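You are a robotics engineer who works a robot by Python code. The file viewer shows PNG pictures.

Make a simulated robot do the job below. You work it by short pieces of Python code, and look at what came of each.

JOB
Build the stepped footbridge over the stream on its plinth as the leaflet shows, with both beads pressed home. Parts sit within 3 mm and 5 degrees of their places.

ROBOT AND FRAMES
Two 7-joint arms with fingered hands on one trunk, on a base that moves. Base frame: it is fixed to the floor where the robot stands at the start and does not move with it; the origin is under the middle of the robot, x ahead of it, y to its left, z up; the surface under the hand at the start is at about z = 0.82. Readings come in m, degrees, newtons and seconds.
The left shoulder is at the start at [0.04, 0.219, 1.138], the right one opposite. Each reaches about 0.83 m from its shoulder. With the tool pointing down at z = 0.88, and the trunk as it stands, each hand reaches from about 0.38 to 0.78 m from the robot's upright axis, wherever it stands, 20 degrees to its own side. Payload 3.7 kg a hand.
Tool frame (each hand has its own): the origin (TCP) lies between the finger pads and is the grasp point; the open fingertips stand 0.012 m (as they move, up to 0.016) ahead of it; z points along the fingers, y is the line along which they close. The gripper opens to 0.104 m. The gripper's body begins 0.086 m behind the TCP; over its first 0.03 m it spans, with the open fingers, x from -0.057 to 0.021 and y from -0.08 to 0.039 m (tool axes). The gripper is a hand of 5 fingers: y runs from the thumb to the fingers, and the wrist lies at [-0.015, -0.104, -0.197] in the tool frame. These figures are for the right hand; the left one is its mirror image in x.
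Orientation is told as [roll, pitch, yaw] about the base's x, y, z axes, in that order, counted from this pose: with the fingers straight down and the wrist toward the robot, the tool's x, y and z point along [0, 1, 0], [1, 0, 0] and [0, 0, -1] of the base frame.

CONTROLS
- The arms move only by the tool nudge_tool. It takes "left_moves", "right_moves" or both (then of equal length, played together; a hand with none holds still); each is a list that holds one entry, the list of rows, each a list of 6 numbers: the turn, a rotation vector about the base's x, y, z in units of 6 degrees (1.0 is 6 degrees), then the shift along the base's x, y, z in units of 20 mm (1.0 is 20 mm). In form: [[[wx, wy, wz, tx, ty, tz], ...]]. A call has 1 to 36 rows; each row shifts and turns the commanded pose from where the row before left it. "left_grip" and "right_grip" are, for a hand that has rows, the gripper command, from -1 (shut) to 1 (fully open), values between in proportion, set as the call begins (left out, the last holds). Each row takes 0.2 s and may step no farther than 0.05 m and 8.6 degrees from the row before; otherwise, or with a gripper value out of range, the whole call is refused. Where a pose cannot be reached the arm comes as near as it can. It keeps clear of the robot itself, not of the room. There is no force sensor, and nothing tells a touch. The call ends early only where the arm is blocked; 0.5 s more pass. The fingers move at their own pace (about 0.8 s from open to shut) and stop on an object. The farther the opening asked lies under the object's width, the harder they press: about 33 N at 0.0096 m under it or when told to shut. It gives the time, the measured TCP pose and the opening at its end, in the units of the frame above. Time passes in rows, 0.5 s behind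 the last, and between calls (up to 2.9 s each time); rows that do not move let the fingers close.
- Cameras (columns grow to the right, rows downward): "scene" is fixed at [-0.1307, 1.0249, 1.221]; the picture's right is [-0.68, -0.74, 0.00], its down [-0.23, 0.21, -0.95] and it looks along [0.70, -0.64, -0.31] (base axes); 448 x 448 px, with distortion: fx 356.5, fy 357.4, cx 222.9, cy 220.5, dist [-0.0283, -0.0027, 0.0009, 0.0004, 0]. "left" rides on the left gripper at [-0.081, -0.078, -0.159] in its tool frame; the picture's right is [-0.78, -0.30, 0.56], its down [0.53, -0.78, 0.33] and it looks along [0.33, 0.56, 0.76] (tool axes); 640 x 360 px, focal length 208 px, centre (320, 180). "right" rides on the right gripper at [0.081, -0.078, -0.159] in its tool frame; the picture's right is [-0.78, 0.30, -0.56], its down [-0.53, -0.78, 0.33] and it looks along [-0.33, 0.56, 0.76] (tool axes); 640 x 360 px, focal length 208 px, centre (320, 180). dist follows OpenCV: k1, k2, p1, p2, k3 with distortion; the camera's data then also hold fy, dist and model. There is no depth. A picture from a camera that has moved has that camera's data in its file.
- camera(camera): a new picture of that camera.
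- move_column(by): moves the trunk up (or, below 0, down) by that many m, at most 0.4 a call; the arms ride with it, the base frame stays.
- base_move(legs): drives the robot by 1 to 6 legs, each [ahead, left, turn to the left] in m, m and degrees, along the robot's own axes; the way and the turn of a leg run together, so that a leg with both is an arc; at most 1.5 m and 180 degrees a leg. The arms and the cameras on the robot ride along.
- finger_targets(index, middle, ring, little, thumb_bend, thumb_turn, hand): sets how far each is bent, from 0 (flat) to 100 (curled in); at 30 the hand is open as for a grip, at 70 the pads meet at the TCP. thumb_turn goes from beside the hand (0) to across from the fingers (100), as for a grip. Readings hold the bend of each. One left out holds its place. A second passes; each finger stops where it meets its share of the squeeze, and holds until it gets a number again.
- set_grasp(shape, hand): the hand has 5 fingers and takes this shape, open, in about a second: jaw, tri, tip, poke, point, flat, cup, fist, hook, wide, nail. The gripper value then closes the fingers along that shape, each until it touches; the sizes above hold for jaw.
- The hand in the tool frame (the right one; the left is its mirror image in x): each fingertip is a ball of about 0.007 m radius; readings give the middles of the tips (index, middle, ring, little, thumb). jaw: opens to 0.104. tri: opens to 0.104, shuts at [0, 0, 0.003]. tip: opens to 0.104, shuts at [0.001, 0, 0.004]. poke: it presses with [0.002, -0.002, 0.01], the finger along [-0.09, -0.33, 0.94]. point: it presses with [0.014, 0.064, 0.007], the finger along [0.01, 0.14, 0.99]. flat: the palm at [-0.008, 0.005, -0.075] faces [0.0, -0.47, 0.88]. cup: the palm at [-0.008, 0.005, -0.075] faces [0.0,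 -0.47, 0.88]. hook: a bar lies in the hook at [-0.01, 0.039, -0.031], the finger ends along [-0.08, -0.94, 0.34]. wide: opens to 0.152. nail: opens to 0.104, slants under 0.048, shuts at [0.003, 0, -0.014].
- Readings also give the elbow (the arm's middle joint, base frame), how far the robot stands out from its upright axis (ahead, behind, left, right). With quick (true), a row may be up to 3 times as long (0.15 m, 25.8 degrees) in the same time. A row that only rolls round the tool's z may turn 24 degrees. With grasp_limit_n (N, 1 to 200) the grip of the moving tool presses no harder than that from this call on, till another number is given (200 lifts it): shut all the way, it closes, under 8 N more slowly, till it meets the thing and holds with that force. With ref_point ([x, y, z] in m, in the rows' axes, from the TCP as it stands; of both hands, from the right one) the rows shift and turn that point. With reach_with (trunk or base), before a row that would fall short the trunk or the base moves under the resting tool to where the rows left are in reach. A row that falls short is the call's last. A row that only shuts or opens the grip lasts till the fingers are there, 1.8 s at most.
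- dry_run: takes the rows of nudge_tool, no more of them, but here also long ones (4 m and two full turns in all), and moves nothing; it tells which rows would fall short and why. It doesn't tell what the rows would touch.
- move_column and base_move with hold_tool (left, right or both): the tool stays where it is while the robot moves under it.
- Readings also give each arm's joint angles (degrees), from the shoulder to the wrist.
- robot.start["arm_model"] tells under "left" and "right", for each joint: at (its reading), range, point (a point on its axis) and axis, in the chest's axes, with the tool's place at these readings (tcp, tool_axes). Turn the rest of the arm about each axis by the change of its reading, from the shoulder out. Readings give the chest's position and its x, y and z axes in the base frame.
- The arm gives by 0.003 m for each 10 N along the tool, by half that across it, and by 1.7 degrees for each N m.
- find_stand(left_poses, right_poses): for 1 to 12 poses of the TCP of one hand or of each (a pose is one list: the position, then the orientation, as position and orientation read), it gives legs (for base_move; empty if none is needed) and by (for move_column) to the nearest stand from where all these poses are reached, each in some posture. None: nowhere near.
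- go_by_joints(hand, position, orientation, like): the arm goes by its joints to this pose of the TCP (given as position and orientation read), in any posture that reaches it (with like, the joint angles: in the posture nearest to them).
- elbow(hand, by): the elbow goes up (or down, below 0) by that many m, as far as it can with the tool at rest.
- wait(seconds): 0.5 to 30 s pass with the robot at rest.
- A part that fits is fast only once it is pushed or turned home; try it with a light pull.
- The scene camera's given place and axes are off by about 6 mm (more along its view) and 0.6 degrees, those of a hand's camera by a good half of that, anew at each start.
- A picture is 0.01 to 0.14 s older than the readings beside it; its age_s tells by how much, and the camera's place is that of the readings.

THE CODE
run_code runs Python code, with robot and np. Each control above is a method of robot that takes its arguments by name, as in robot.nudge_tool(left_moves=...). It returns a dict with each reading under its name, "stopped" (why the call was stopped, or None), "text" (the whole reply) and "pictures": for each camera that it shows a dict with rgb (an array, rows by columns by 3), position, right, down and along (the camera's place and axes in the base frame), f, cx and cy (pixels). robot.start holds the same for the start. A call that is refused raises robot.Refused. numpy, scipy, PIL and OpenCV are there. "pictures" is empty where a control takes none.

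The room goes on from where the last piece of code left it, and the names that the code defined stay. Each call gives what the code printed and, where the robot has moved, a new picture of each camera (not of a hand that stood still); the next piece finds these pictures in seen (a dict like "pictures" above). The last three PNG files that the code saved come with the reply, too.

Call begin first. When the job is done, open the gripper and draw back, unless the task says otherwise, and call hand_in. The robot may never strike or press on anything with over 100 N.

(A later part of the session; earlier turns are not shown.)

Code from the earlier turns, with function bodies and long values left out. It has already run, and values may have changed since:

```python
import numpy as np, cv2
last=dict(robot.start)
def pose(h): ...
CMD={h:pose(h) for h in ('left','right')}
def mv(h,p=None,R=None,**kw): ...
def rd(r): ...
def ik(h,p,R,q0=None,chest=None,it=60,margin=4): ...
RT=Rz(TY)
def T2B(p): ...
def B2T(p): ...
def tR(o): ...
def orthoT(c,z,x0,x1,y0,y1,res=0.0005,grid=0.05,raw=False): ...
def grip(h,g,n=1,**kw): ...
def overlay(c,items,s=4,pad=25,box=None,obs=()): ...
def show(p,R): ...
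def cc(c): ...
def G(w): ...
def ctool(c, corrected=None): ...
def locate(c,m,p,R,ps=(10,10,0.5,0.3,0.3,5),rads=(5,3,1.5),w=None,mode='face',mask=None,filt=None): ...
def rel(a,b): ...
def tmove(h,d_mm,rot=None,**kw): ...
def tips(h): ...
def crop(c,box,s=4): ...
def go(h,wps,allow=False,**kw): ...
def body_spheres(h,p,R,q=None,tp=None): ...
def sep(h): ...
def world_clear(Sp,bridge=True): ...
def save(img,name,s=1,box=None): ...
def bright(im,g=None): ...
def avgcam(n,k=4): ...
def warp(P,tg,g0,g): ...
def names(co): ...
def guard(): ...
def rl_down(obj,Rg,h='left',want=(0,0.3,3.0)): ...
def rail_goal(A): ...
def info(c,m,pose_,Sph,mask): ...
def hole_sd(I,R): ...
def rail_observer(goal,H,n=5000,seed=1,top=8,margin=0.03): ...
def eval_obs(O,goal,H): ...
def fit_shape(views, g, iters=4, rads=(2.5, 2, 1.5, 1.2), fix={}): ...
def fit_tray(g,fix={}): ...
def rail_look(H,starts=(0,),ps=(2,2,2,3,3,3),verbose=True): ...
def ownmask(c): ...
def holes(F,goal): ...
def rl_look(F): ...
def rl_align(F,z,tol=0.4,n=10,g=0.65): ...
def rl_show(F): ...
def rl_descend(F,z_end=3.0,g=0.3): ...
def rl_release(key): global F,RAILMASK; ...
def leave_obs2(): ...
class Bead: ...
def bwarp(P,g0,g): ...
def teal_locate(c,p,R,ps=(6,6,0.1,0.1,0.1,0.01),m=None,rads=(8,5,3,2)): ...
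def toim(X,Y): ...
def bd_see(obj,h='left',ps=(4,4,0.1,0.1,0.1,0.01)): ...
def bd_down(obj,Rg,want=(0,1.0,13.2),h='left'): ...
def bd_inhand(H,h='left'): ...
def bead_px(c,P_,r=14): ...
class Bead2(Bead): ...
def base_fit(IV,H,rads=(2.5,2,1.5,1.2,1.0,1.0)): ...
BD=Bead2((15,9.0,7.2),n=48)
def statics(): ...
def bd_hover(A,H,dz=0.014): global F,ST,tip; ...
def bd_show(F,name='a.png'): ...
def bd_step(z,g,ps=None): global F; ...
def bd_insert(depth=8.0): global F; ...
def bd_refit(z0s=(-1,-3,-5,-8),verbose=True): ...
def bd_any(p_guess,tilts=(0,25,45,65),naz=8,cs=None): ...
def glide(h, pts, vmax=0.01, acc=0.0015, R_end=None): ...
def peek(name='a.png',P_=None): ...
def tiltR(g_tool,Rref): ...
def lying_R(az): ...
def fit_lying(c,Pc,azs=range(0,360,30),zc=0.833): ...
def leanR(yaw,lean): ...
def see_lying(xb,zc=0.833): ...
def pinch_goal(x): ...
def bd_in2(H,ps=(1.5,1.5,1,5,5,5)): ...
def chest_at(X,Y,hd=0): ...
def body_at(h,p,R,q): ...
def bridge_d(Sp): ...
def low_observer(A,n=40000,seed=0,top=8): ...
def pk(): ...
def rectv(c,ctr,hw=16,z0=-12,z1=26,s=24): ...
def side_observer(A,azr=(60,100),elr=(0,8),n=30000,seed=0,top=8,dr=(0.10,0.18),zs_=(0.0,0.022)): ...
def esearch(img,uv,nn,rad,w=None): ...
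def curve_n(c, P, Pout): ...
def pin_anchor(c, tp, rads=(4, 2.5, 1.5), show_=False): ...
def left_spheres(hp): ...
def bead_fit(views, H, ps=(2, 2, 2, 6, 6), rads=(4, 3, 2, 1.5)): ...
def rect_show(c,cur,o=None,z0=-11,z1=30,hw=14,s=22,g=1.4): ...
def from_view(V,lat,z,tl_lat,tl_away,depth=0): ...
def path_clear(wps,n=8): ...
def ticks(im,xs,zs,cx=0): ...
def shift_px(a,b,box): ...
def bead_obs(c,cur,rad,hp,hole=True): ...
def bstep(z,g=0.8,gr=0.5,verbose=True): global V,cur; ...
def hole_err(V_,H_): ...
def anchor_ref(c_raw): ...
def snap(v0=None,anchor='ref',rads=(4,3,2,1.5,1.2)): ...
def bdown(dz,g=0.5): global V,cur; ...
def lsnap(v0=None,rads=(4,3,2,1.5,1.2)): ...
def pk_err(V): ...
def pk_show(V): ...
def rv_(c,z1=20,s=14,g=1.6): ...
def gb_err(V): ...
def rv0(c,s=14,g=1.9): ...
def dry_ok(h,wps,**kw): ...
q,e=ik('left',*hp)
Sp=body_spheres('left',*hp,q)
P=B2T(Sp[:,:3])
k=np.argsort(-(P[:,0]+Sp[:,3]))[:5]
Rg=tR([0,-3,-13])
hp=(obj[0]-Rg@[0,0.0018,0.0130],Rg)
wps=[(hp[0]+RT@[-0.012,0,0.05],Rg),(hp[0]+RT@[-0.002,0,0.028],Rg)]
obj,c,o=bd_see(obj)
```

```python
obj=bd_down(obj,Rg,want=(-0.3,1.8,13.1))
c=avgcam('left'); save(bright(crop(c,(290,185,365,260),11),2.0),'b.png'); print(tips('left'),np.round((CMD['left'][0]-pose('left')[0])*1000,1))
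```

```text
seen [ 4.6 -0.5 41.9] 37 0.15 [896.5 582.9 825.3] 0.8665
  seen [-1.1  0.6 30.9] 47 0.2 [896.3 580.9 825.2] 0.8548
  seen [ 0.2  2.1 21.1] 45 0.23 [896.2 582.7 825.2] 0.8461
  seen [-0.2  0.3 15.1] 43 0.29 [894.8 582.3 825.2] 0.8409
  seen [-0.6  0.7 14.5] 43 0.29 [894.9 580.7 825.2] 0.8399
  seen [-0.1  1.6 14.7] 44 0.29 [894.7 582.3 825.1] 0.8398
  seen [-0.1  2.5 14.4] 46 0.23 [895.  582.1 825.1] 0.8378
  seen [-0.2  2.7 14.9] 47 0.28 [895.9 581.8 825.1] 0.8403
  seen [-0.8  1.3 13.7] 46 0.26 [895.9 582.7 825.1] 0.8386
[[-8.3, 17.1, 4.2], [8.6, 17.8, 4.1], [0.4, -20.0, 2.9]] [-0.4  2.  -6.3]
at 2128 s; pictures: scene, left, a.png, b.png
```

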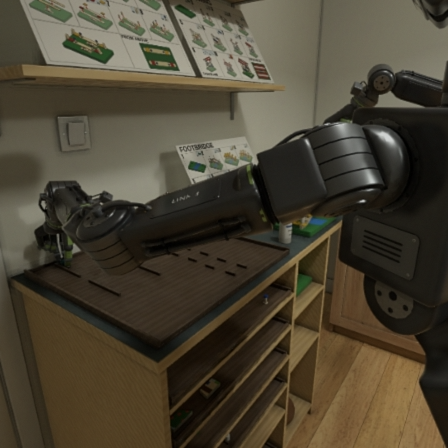

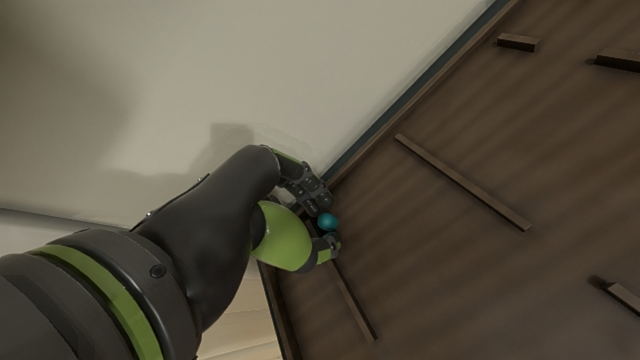

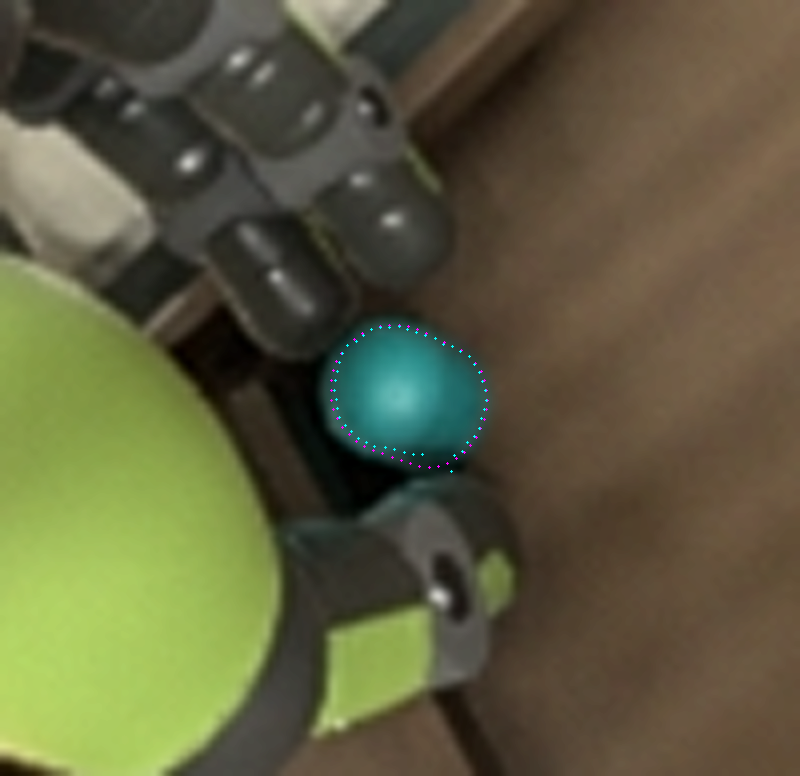

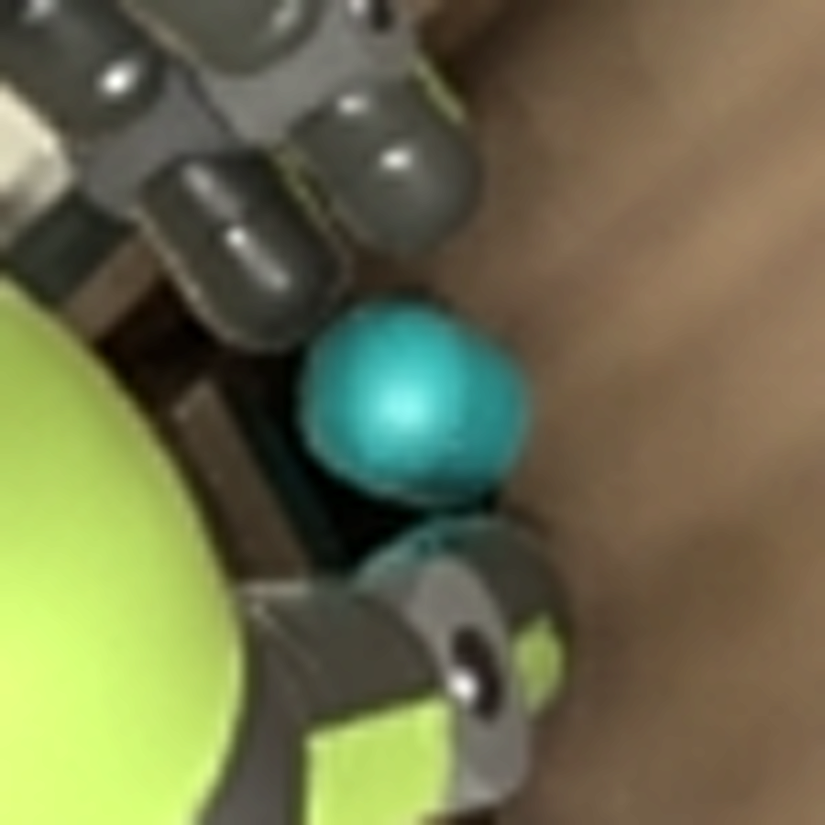

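```python
for dz in (4,2,1.5):
    mv('left',CMD['left'][0]+[0,0,dz*1e-3],step=0.002,quiet=True); obj,c,o=bd_see(obj)
    print(np.round(CMD['left'][0][2]*1000,1),np.round(pose('left')[0][2]*1000,1),np.round(rel(ctool(c),obj)[0]*1000,1),tips('left'),last['left_orientation'])
c=avgcam('left'); save(bright(crop(c,(290,185,365,260),11),2.0),'b.png')
```

```text
837.3 839.8 [-0.1  0.9 14.5] [[-8.3, 17.1, 4.2], [8.6, 17.8, 4.1], [0.4, -20.0, 2.9]] [0.1, -2.7, -1.3]
839.3 839.1 [ 0.1  1.  14.6] [[-8.3, 17.1, 4.2], [8.6, 17.8, 4.1], [-0.7, -20.8, 2.8]] [0.1, -2.7, -1.3]
840.8 841.6 [-0.4  1.  14.9] [[-8.3, 17.1, 4.2], [8.6, 17.8, 4.1], [-0.1, -20.6, 3.7]] [0.1, -2.9, -1.3]
at 2130 s; pictures: scene, b.png
```

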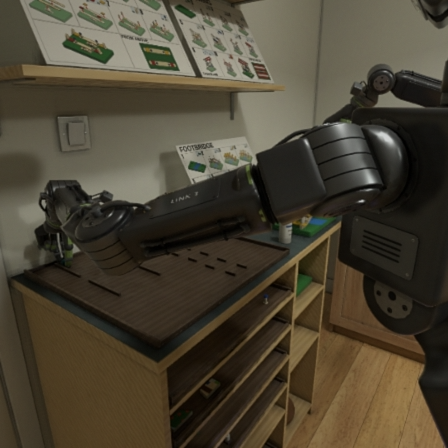

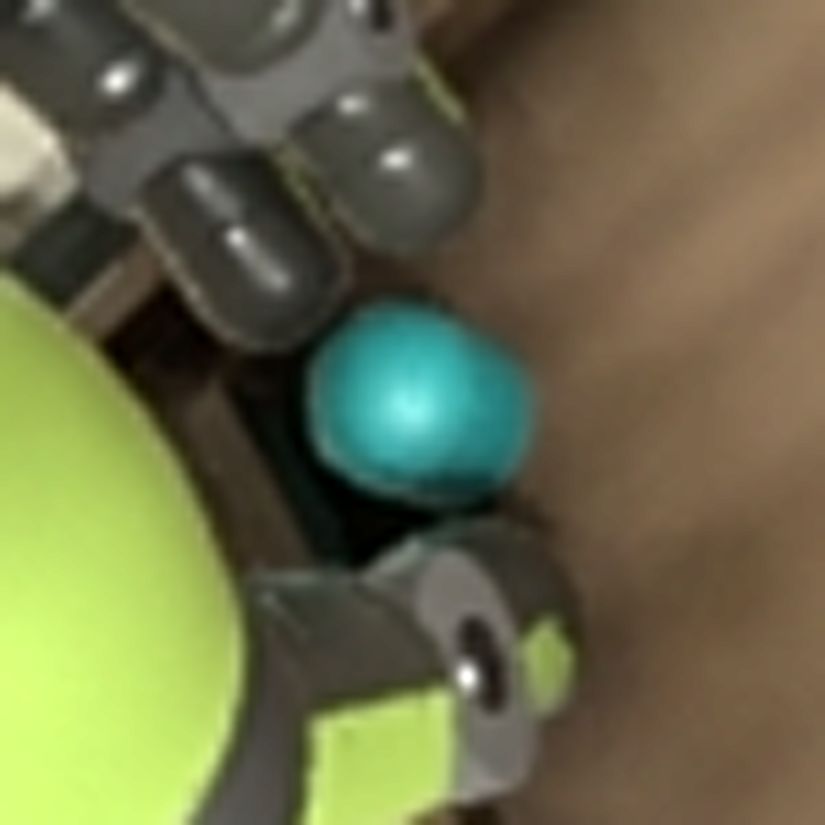

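```python
tmove('left',[-0.6,-0.8,-0.5],step=0.002,quiet=True); obj,c,o=bd_see(obj); print(np.round(rel(ctool(c),obj)[0]*1000,1))
ims=[]
for w in (0.018,0.0145,0.011,0.0075):
    grip('left',G(w),2,grasp_limit_n=8); print(w,round(sep('left'),1),tips('left')); ims.append(pk())
mv('left',CMD['left'][0]+RT@[-0.002,-0.002,0.018],step=0.003,quiet=True); print(round(sep('left'),1),tips('left')); ims.append(pk())
rd(robot.wait(seconds=3)); print(round(sep('left'),1),tips('left')); ims.append(pk())
save(np.vstack([np.hstack(ims[:3]),np.hstack(ims[3:])]),'a.png')
```

```text
[ 0.6  2.4 17.9]
0.018 30.7 [[-8.4, 16.0, 3.3], [8.8, 15.6, 3.9], [0.0, -14.9, 2.9]]
0.0145 25.0 [[-8.3, 14.5, 2.4], [9.0, 14.4, 2.3], [-1.6, -10.5, 2.6]]
0.011 23.0 [[-8.7, 11.8, 3.4], [9.4, 13.2, 3.0], [-1.6, -10.5, 2.6]]
0.0075 21.4 [[-8.9, 11.5, 3.1], [9.4, 13.2, 3.0], [-1.1, -9.1, 1.8]]
22.5 [[-7.8, 10.7, 4.5], [8.6, 10.2, 4.0], [0.3, -12.1, 2.9]]
22.5 [[-7.8, 10.7, 4.5], [8.6, 10.2, 4.0], [0.3, -12.1, 2.9]]
at 2138 s; pictures: scene, left, a.png
```

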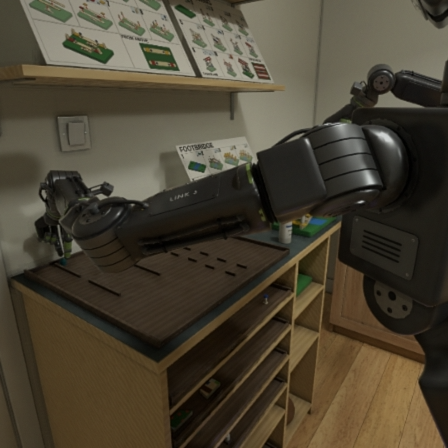

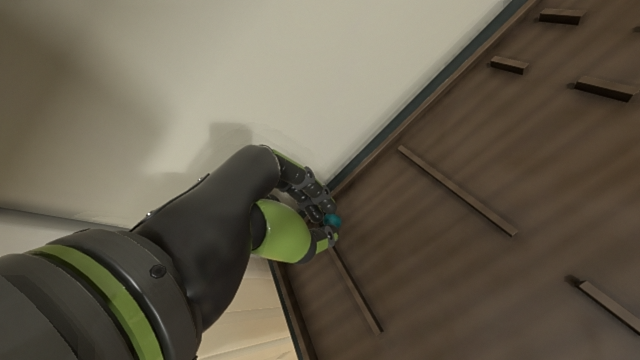

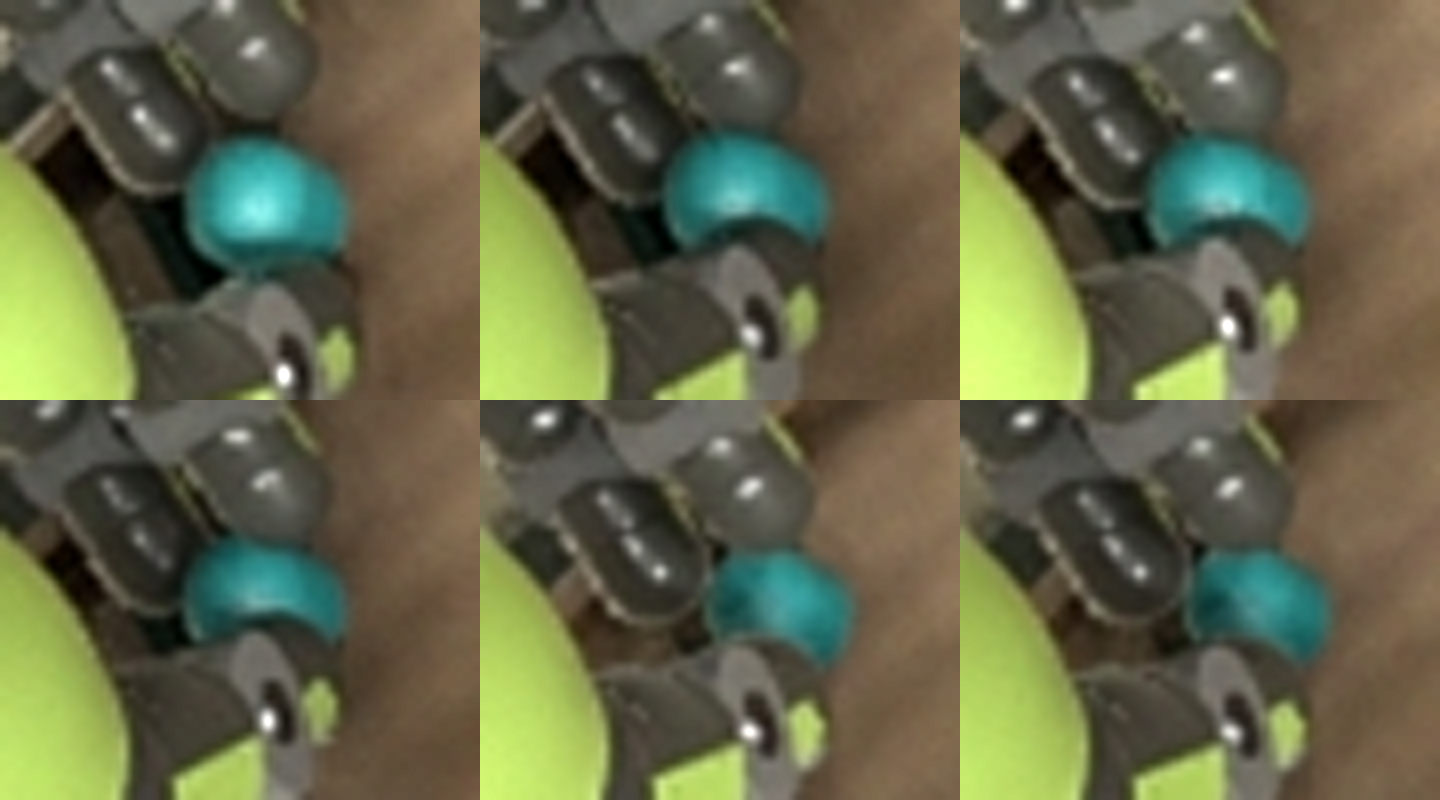

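```python
grip('left',G(0.023),2); rd(robot.wait(seconds=0.5))
obj,c,o=bd_see(obj); print(show(*obj),o['n'],round(o['e'],2),np.round(rel(ctool(c),obj)[0]*1000,1)); a=bright(overlay(cc(c),[(BD,*obj)],8,obs=[o],pad=30),1.8); save(a,'a.png')
mv('left',CMD['left'][0]+RT@[-0.006,-0.035,0],step=0.006,quiet=True)
mv('left',np.r_[CMD['left'][0][:2],0.8445],step=0.004,quiet=True)
prev=avgcam('left')
for i in range(8):
    mv('left',CMD['left'][0]-[0,0,0.0015],step=0.002,quiet=True); c=avgcam('left')
    print(round(CMD['left'][0][2]*1000,1),round(pose('left')[0][2]*1000,1),shift_px(prev['rgb'],c['rgb'],(400,40,630,260)),shift_px(prev['rgb'],c['rgb'],(318,228,348,262)),tips('left')[2]); prev=c
    if CMD['left'][0][2]<0.8345: break
mv('left',CMD['left'][0]+[0,0,0.03],step=0.004,quiet=True)
```

```text
(array([902.1, 583.3, 825. ]), array([ 0.1, -0.1, -0. ])) 47 0.28 [ 4.4  8.8 34.8]
843.0 843.4 [ 0.77 -1.98] [-0.03 -0.02] [0.7, -19.5, 3.1]
841.5 843.8 [-0.68 -0.61] [-0.03  0.02] [0.7, -19.5, 3.1]
840.0 841.7 [ 0.21 -1.77] [-0.01  0.  ] [0.7, -19.5, 3.1]
838.5 838.7 [-0.32 -0.7 ] [-0.02  0.01] [0.7, -19.5, 3.1]
837.0 839.7 [ 0.59 -0.94] [0.15 0.03] [0.7, -19.5, 3.1]
835.5 839.6 [0.12 0.09] [0.06 0.13] [0.4, -20.8, 3.6]
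834.0 839.4 [-0.62  0.23] [-0.32  0.13] [0.4, -20.8, 3.6]
at 2148 s; pictures: scene, left, a.png
```

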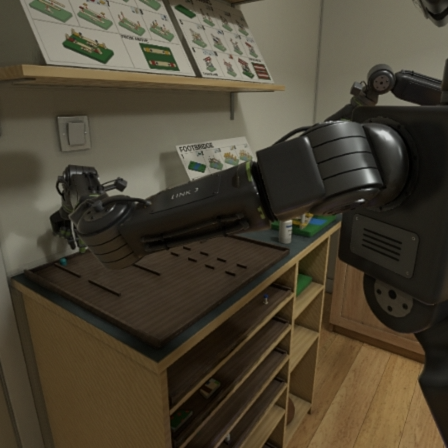

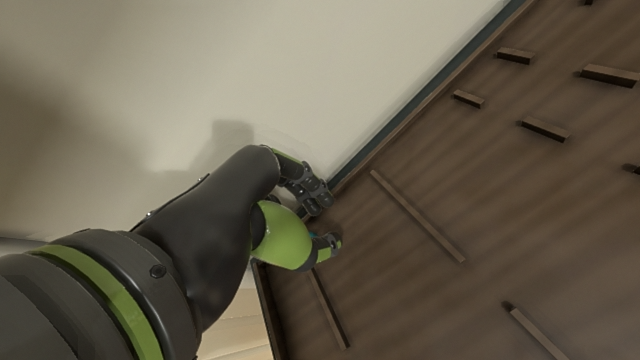

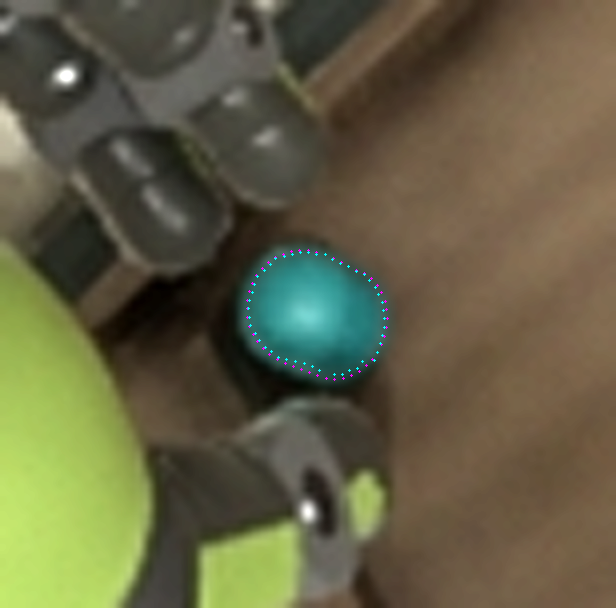

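```python
ZF=0.8283
mv('left',T2B([0.855,0.60,0.885]),tR([0,0,0]),step=0.008,quiet=True)
c=avgcam('left'); obj=(T2B([0.900,0.582,ZF]),RT.copy()); obj,c,o=bd_see(obj); print(show(*obj),o['n'],round(o['e'],2))
c=avgcam('left'); res_=0.0001; im=bright(orthoT(c,ZF+0.0085,0.865,0.945,0.545,0.625,res=res_,grid=0.01),2.0).copy(); b_=B2T(obj[0])
cv2.circle(im,(int((0.625-b_[1])/res_),int((0.945-b_[0])/res_)),int(0.0079/res_),(255,0,255),1); save(im,'a.png')
```

```text
(array([901. , 582. , 828.3]), array([ 0., -0., -0.])) 48 0.22
at 2150 s; pictures: scene, left, a.png
```

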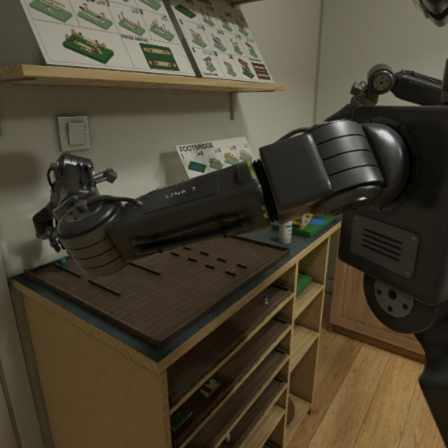

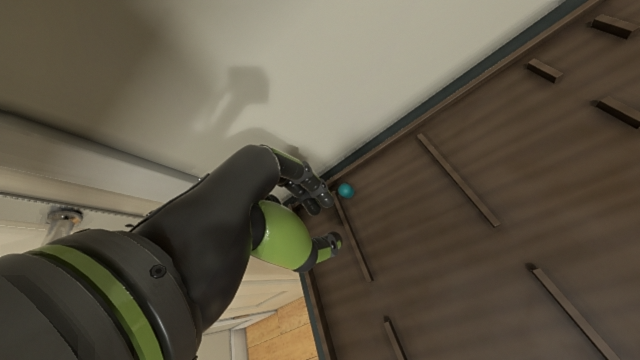

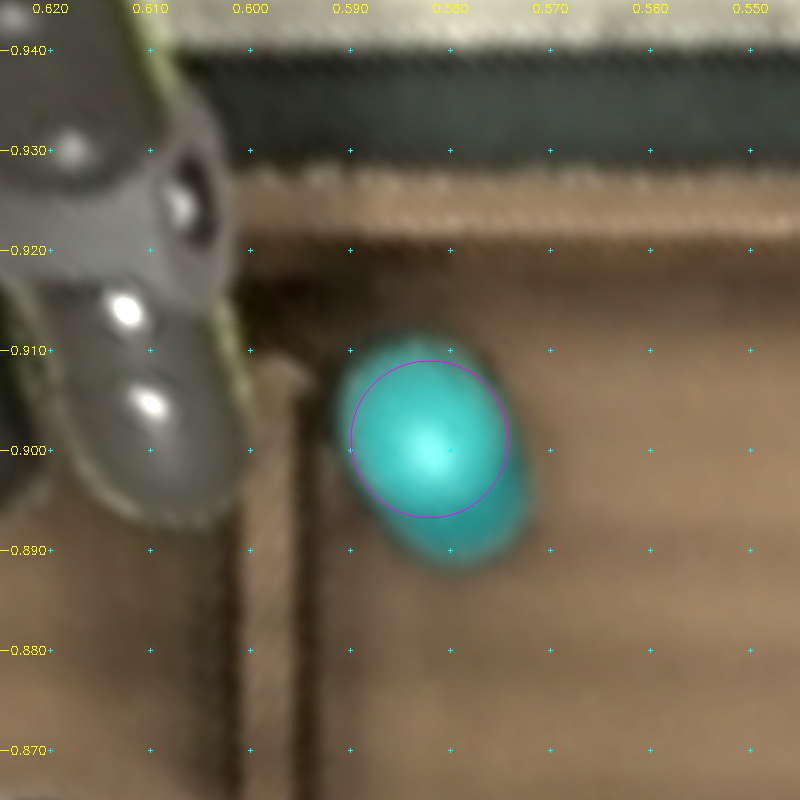

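```python
def bd_at(obj,hgt):
    c=avgcam('left',3); T_=ctool(c); p=np.r_[obj[0][:2],T_[0][2]-hgt*1e-3]
    p,R,o=teal_locate(c,p,RT.copy(),ps=(6,6,0.05,0.1,0.1,0.01),rads=(7,5,3)); p,R,o=locate(c,BD,p,R,ps=(1,1,0.05,0.1,0.1,0.01),w=[1,-1,-0.6],mode='sil',rads=(2,1.5))
    t=rel(T_,(p,R))[0]*1000; return (p,RT.copy()),c,o,t
def hgt(): return CMD['left'][0][2]*1000-Z0c
Z0c=827.1
def over(obj,want,h,g=1.0,show_=True):
    # want: bead's x,y in the tool frame at the final height hf; go to height h
    obj,c,o,t=bd_at(obj,hgt()); Rg=CMD['left'][1]; d=Rg@(t-np.array(want)); print('h %.1f'%hgt(),'bead',np.round(t,1),'lateral err',np.round((RT.T@d)[:2],1),o['n'],round(o['e'],2)); assert o['n']>=20
    if h is not None: mv('left',np.r_[CMD['left'][0][:2]+g*d[:2]*1e-3,(Z0c+h)*1e-3],step=0.003,quiet=True)
    return obj,c,o,d
Rg=tR([0,-3,-8]); want=(0.3,6.6,17.3)
mv('left',obj[0]-Rg@np.array(want)*1e-3+[0,0,0.02],Rg,step=0.008,quiet=True)
obj,c,o,d=over(obj,want,29); obj,c,o,d=over(obj,want,26,0.7); obj,c,o,d=over(obj,want,None)
save(bright(overlay(cc(c),[(BD,*obj)],8,obs=[o],pad=35),1.8),'a.png'); print(tips('left'))
```

```text
h 38.1 bead [ 2.8  5.3 38.4] lateral err [0.2 2.5] 48 0.18
h 29.0 bead [ 0.2  5.  29.3] lateral err [-1.  0.] 48 0.21
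h 26.0 bead [ 0.7  5.3 26.3] lateral err [-0.7  0.5] 48 0.21
[[-7.5, 19.2, 3.6], [7.6, 18.8, 3.5], [0.2, -18.6, 2.4]]
at 2154 s; pictures: scene, left, a.png
```

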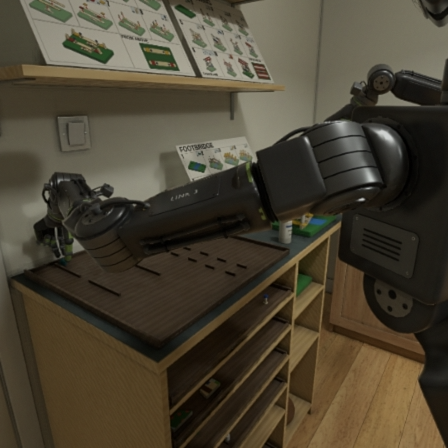

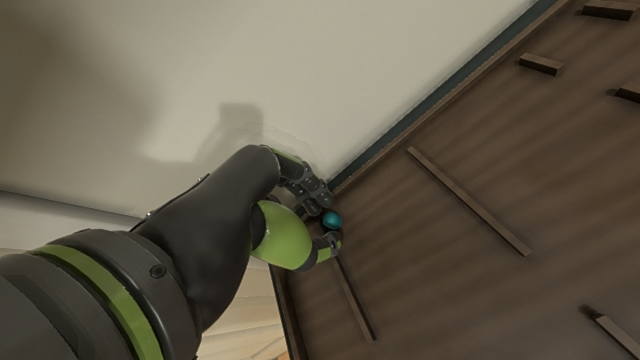

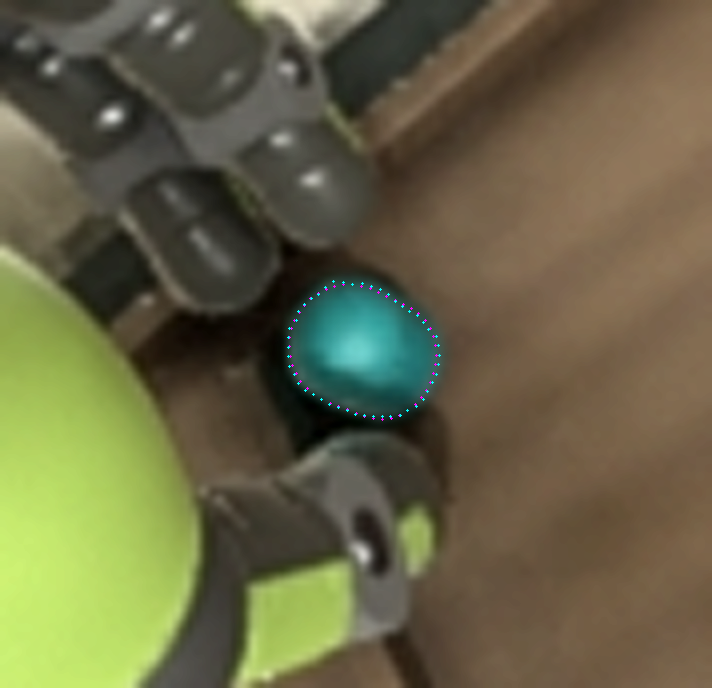

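```python
want=(0.3,7.7,17.3)
for h,g in ((22,0.9),(19.3,0.7),(17.3,0.6)): obj,c,o,d=over(obj,want,h,g); print('   lag %.1f'%((pose('left')[0][2]-CMD['left'][0][2])*1000),tips('left'))
obj,c,o,d=over(obj,want,None); save(bright(overlay(cc(c),[(BD,*obj)],8,obs=[o],pad=35),1.8),'a.png')
```

```text
h 26.0 bead [ 0.7  5.3 26.3] lateral err [-1.8  0.6] 48 0.2
   lag 1.3 [[-7.5, 19.2, 3.6], [7.6, 18.8, 3.5], [0.2, -18.6, 2.4]]
h 22.0 bead [-0.3  7.5 22.4] lateral err [-0.  -0.6] 48 0.17
   lag 0.4 [[-7.5, 19.2, 3.6], [7.6, 18.8, 3.5], [0.2, -18.6, 2.4]]
h 19.3 bead [ 0.2  7.1 19.7] lateral err [-0.5 -0.1] 47 0.2
   lag 1.0 [[-7.5, 19.2, 3.6], [7.6, 18.8, 3.5], [0.2, -18.6, 2.4]]
h 17.3 bead [-0.8  6.2 17.6] lateral err [-1.6 -0.9] 47 0.19
at 2156 s; pictures: scene, left, a.png
```

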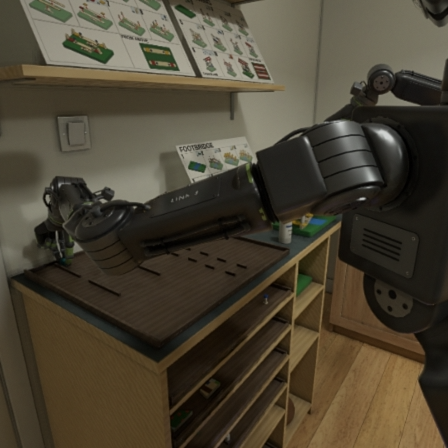

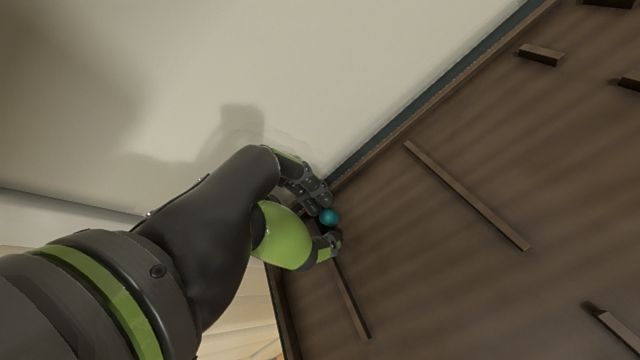

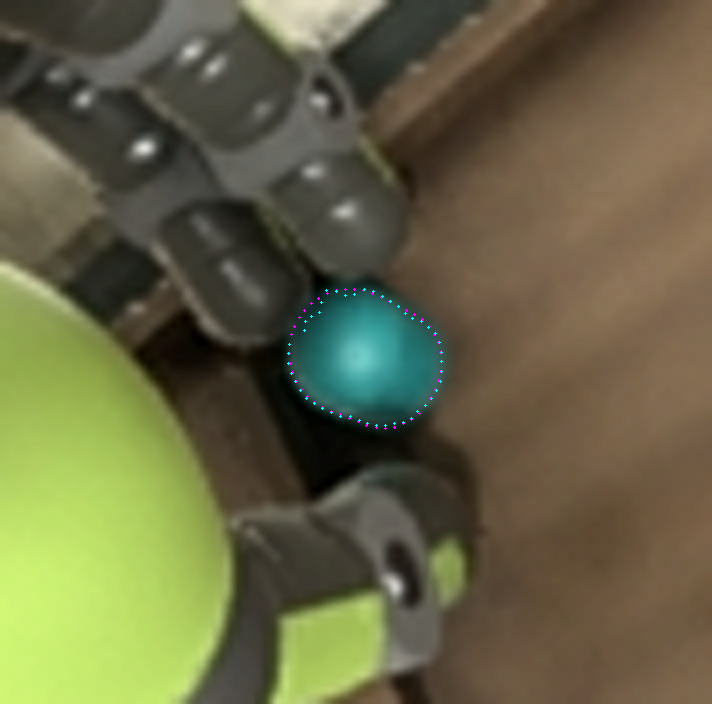

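```python
ims=[]
for dv in ([-4,-1.8,0],[-4,-1.8,-1],[-4,-1.8,-1]):
    mv('left',CMD['left'][0]+RT@np.array(dv)*1e-3,step=0.001,quiet=True); obj=(obj[0]+RT@np.r_[dv[:2],0]*0.6e-3,obj[1]); obj,c,o,d=over(obj,want,None); print('   lag %.1f'%((pose('left')[0][2]-CMD['left'][0][2])*1000),np.round(B2T(obj[0])*1000,1),tips('left'))
    ims.append(bright(crop(c,(295,185,360,250),8),2.0))
save(np.hstack(ims),'a.png')
```

```text
h 17.3 bead [-0.9  6.2 17.6] lateral err [-1.7 -1. ] 48 0.21
   lag 1.5 [895.2 579.3 828.5] [[-7.5, 19.2, 3.6], [7.6, 18.8, 3.5], [0.2, -18.6, 2.4]]
h 16.3 bead [-1.6  6.  16.6] lateral err [-2.  -1.7] 48 0.17
   lag 0.7 [892.3 576.9 826.1] [[-7.5, 19.2, 3.6], [7.6, 18.8, 3.5], [0.2, -18.6, 2.4]]
h 15.3 bead [-1.8  5.4 15.6] lateral err [-2.7 -1.7] 48 0.19
   lag 1.6 [887.1 574.7 828.4] [[-7.5, 19.2, 3.6], [7.6, 18.8, 3.5], [0.2, -18.6, 2.4]]
at 2160 s; pictures: scene, left, a.png
```

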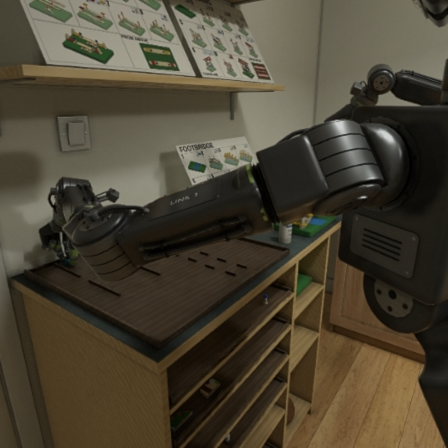

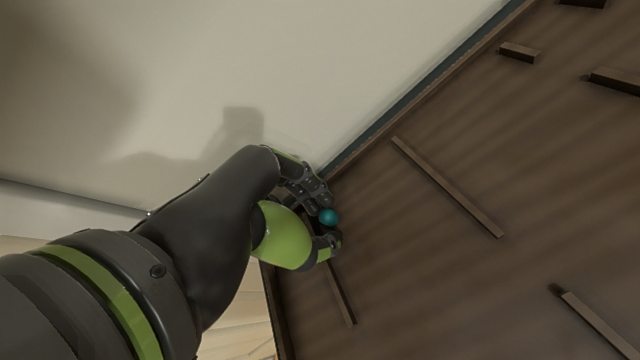

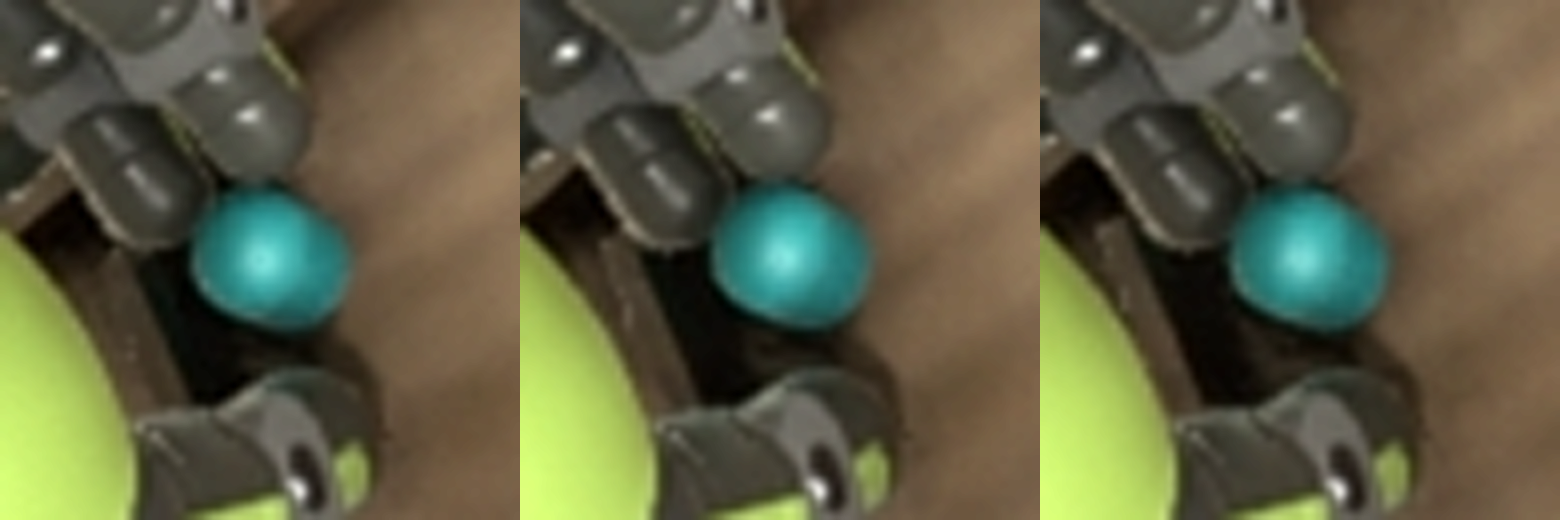

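```python
ims=[]
for dv in ([-10,-4.5,0],[-10,-4.5,0]):
    mv('left',CMD['left'][0]+RT@np.array(dv)*1e-3,step=0.0012,quiet=True); obj=(obj[0]+RT@np.r_[dv[:2],0]*1e-3,obj[1]); obj,c,o,d=over(obj,want,None); print('   lag %.1f'%((pose('left')[0][2]-CMD['left'][0][2])*1000),np.round(B2T(obj[0])*1000,1),tips('left'))
    ims.append(bright(crop(c,(295,185,360,250),8),2.0))
mv('left',CMD['left'][0]+RT@[0.005,0,0.0],step=0.002,quiet=True); mv('left',CMD['left'][0]+[0,0,0.012],step=0.003,quiet=True)
Rg=tR([0,-1,0]); mv('left',CMD['left'][0],Rg,step=0.003,ang=2,quiet=True)
want=(-0.2,2.3,12.6); obj,c,o,d=over(obj,want,None); ims.append(bright(crop(c,(295,185,360,250),8),2.0))
save(np.hstack(ims),'a.png')
```

```text
h 15.3 bead [-1.3  5.2 15.6] lateral err [-2.8 -1.2] 48 0.16
   lag 1.4 [877.4 571.2 827.8] [[-7.5, 19.2, 3.6], [7.6, 18.8, 3.5], [0.2, -18.6, 2.4]]
h 15.3 bead [-1.8  5.7 15.6] lateral err [-2.3 -1.8] 48 0.1
   lag 1.2 [864.6 566.4 826.8] [[-7.5, 19.2, 3.6], [7.6, 18.8, 3.5], [0.2, -18.6, 2.4]]
h 27.3 bead [-3.   0.8 27.3] lateral err [-1.3 -2.8] 48 0.19
at 2168 s; pictures: scene, left, a.png
```

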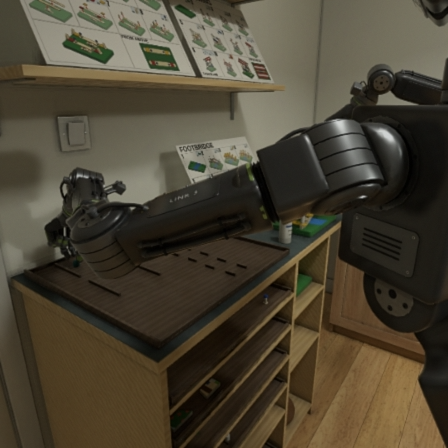

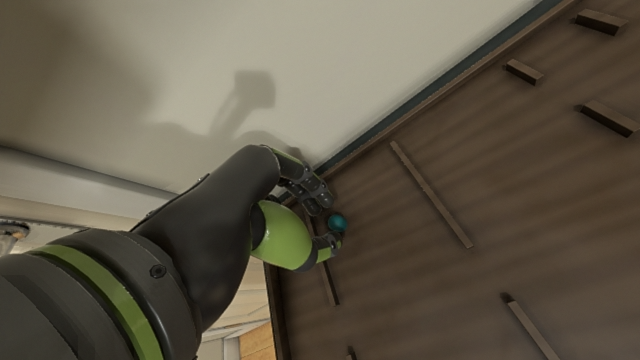

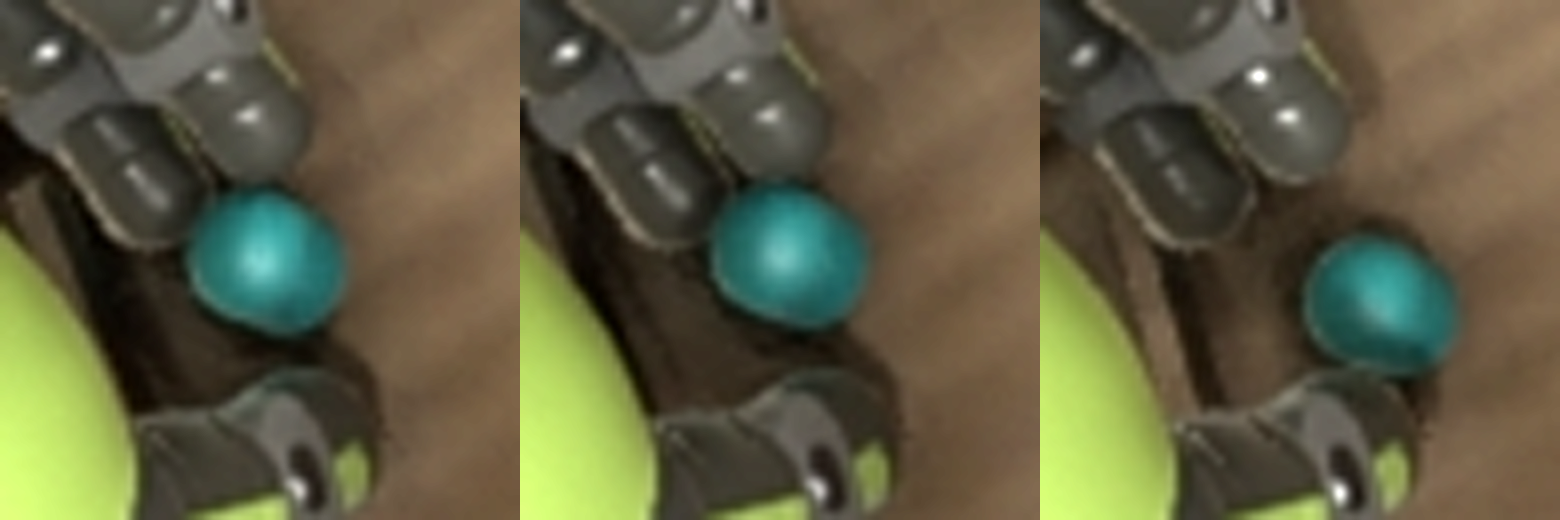

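```python
Rg=tR([0,0,0]); mv('left',CMD['left'][0],Rg,quiet=True); want=(-0.3,1.7,11.3)
for h,g in ((20,1.0),(15,0.8),(12.6,0.7),(11.3,0.6)): obj,c,o,d=over(obj,want,h,g); print('   lag %.1f'%((pose('left')[0][2]-CMD['left'][0][2])*1000),tips('left'))
obj,c,o,d=over(obj,want,None); save(pk(),'a.png')
```

```text
h 27.3 bead [-3.4  1.6 27.3] lateral err [-0.1 -3.1] 47 0.15
   lag 1.9 [[-7.5, 19.2, 3.6], [7.6, 18.8, 3.5], [0.2, -18.6, 2.4]]
h 20.0 bead [-0.2  1.1 20. ] lateral err [-0.6  0.1] 46 0.22
   lag 1.7 [[-7.5, 19.2, 3.6], [7.6, 18.8, 3.5], [0.2, -18.6, 2.4]]
h 15.0 bead [ 0.1  1.7 15. ] lateral err [0.  0.4] 46 0.24
   lag 1.0 [[-7.5, 19.2, 3.6], [7.6, 18.8, 3.5], [0.2, -18.6, 2.4]]
h 12.6 bead [-0.9  1.5 12.6] lateral err [-0.2 -0.6] 48 0.26
   lag 1.8 [[-7.5, 19.2, 3.6], [7.6, 18.8, 3.5], [0.2, -18.6, 2.4]]
h 11.3 bead [-0.1  1.9 11.3] lateral err [0.2 0.2] 48 0.27
at 2171 s; pictures: scene, left, a.png
```

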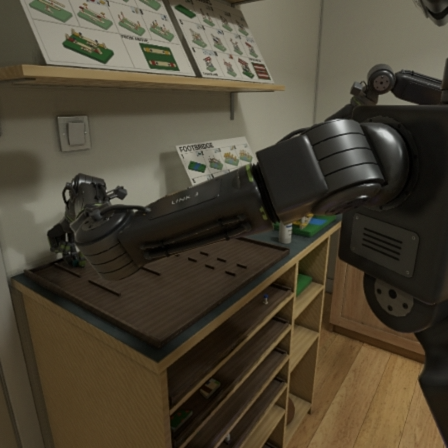

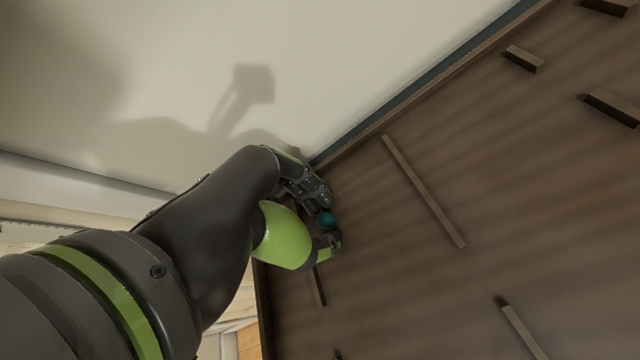

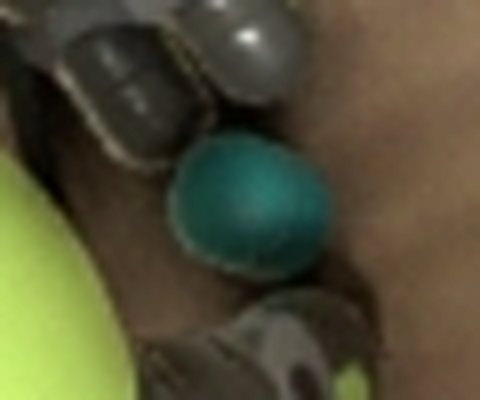

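```python
prev=avgcam('left')
for i in range(3):
    mv('left',CMD['left'][0]-[0,0,0.001],step=0.002,quiet=True); c=avgcam('left'); sh_=shift_px(prev['rgb'],c['rgb'],(400,40,630,260)); sb=shift_px(prev['rgb'],c['rgb'],(314,208,340,232))
    print(round(hgt(),1),'lag %.1f'%((pose('left')[0][2]-CMD['left'][0][2])*1000),sh_,sb,tips('left')); prev=c
    if pose('left')[0][2]-CMD['left'][0][2]>0.0028: break
obj,c,o,d=over(obj,want,None); save(pk(),'a.png')
```

```text
10.3 lag 2.4 [-0.33 -0.59] [-0.56 -0.21] [[-7.5, 19.2, 3.6], [7.6, 18.8, 3.5], [0.2, -18.6, 2.4]]
9.3 lag 2.1 [ 0.16 -0.07] [ 0.07 -0.  ] [[-7.5, 19.2, 3.6], [7.6, 18.8, 3.5], [0.2, -18.6, 2.4]]
8.3 lag 2.9 [-0.39 -0.76] [-0.63 -0.22] [[-7.5, 19.2, 3.6], [7.6, 18.8, 3.5], [0.2, -18.6, 2.4]]
h 8.3 bead [-0.3  1.5  8.3] lateral err [-0.2  0. ] 48 0.25
at 2173 s; pictures: scene, a.png
```

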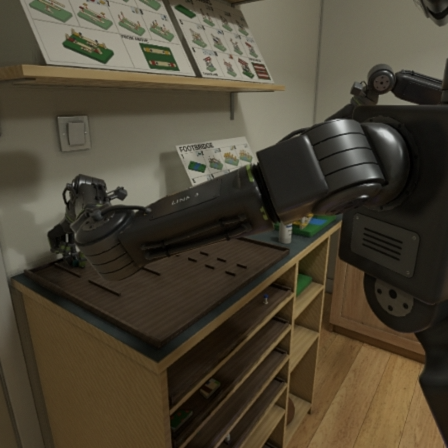

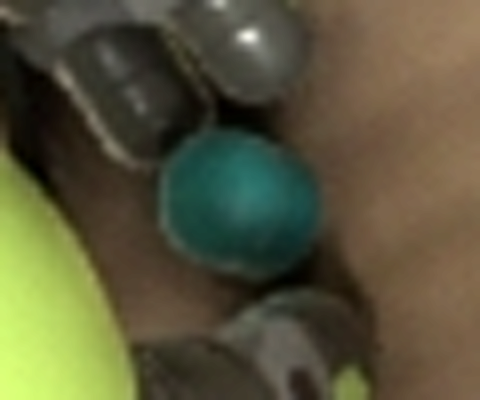

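```python
tot=np.zeros(2); still=0
for i in range(5):
    mv('left',CMD['left'][0]-[0,0,0.001],step=0.002,quiet=True); c=avgcam('left'); sh_=shift_px(prev['rgb'],c['rgb'],(400,40,630,260)); sb=shift_px(prev['rgb'],c['rgb'],(314,208,340,232)); sf=shift_px(prev['rgb'],c['rgb'],(298,185,335,208))
    lag=(pose('left')[0][2]-CMD['left'][0][2])*1000; print(round(hgt(),1),'lag %.1f'%lag,sh_,sb,sf,tips('left')); prev=c
    still=still+1 if np.linalg.norm(sb)<0.25 else 0
    if still>=2 or lag>4.5: break
save(pk(),'a.png')
```

```text
7.3 lag 3.8 [0.03 0.21] [-0.09  0.32] [-0.01  0.02] [[-7.5, 19.2, 3.6], [7.6, 18.8, 3.5], [-0.2, -20.4, 3.3]]
6.3 lag 4.6 [0.18 0.23] [-0.05  0.27] [0.   0.01] [[-7.5, 19.2, 3.6], [7.6, 18.8, 3.5], [2.1, -20.6, 2.2]]
at 2173 s; pictures: scene, a.png
```

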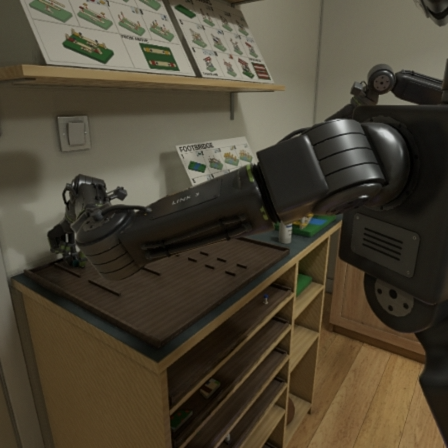

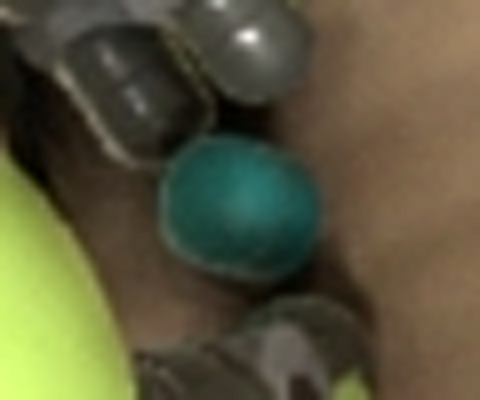

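```python
zc_=CMD['left'][0][2]
mv('left',CMD['left'][0]+[0,0,0.0035],step=0.002,quiet=True); ref_=avgcam('left'); print('lag %.1f'%((pose('left')[0][2]-CMD['left'][0][2])*1000),tips('left'))
obj,c,o,t=bd_at(obj,11.4); print(np.round(t,1))
tmove('left',np.r_[(t-[0.2,2.2,0])[:2]*0.8,-1.2],step=0.002,quiet=True); c=avgcam('left')
print('lag %.1f'%((pose('left')[0][2]-CMD['left'][0][2])*1000),round(pose('left')[0][2],4),round(CMD['left'][0][2],4),tips('left'))
obj,c,o,t=bd_at(obj,12.0); print(np.round(t,1)); save(pk(),'a.png')
```

```text
lag 1.4 [[-7.5, 19.2, 3.6], [7.6, 18.8, 3.5], [0.0, -20.4, 2.5]]
[ 2.1  2.9 11.4]
lag 2.0 0.8401 0.8381 [[-7.5, 19.2, 3.6], [7.6, 18.8, 3.5], [0.0, -20.4, 2.5]]
[ 0.1  1.6 12. ]
at 2175 s; pictures: scene, a.png
```

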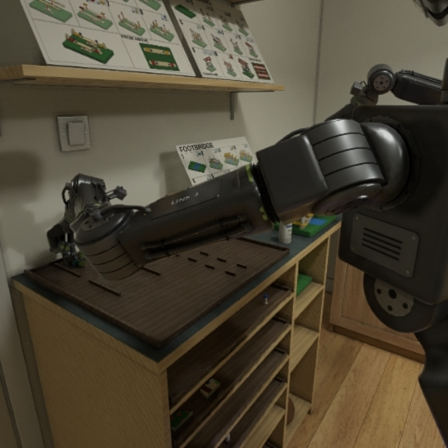

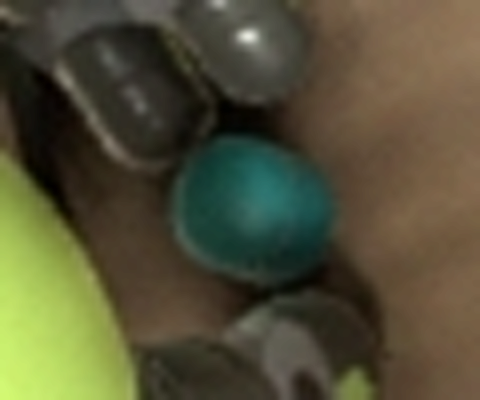

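```python
tmove('left',[0,-0.3,0.8],step=0.002,quiet=True); obj,c,o,t=bd_at(obj,12.0); print(np.round(t,1),round(pose('left')[0][2],4))
ims=[]
for w in (0.018,0.0145,0.011,0.0075):
    grip('left',G(w),2,grasp_limit_n=8); print(w,round(sep('left'),1),tips('left')); ims.append(pk())
mv('left',CMD['left'][0]+[0,0,0.018],step=0.003,quiet=True); print(round(sep('left'),1),tips('left')); ims.append(pk())
rd(robot.wait(seconds=3)); print(round(sep('left'),1),tips('left')); ims.append(pk())
save(np.vstack([np.hstack(ims[:3]),np.hstack(ims[3:])]),'a.png')
```

```text
[-0.5  1.1 12. ] 0.8388
0.018 32.5 [[-9.0, 16.6, 3.6], [7.4, 16.6, 3.8], [1.3, -15.9, 3.2]]
0.0145 29.2 [[-8.9, 14.6, 4.5], [7.9, 15.5, 3.7], [-0.4, -14.2, 2.6]]
0.011 22.0 [[-8.3, 10.1, 3.0], [8.4, 12.6, 4.2], [-1.5, -10.6, 1.5]]
0.0075 20.9 [[-8.1, 8.4, 2.9], [9.3, 12.2, 4.0], [-1.5, -10.6, 1.5]]
21.6 [[-8.1, 8.4, 2.9], [9.3, 12.2, 4.0], [0.3, -11.3, 2.1]]
23.3 [[-7.8, 10.2, 4.1], [9.3, 12.2, 4.0], [1.1, -12.1, 2.9]]
at 2184 s; pictures: scene, left, a.png
```

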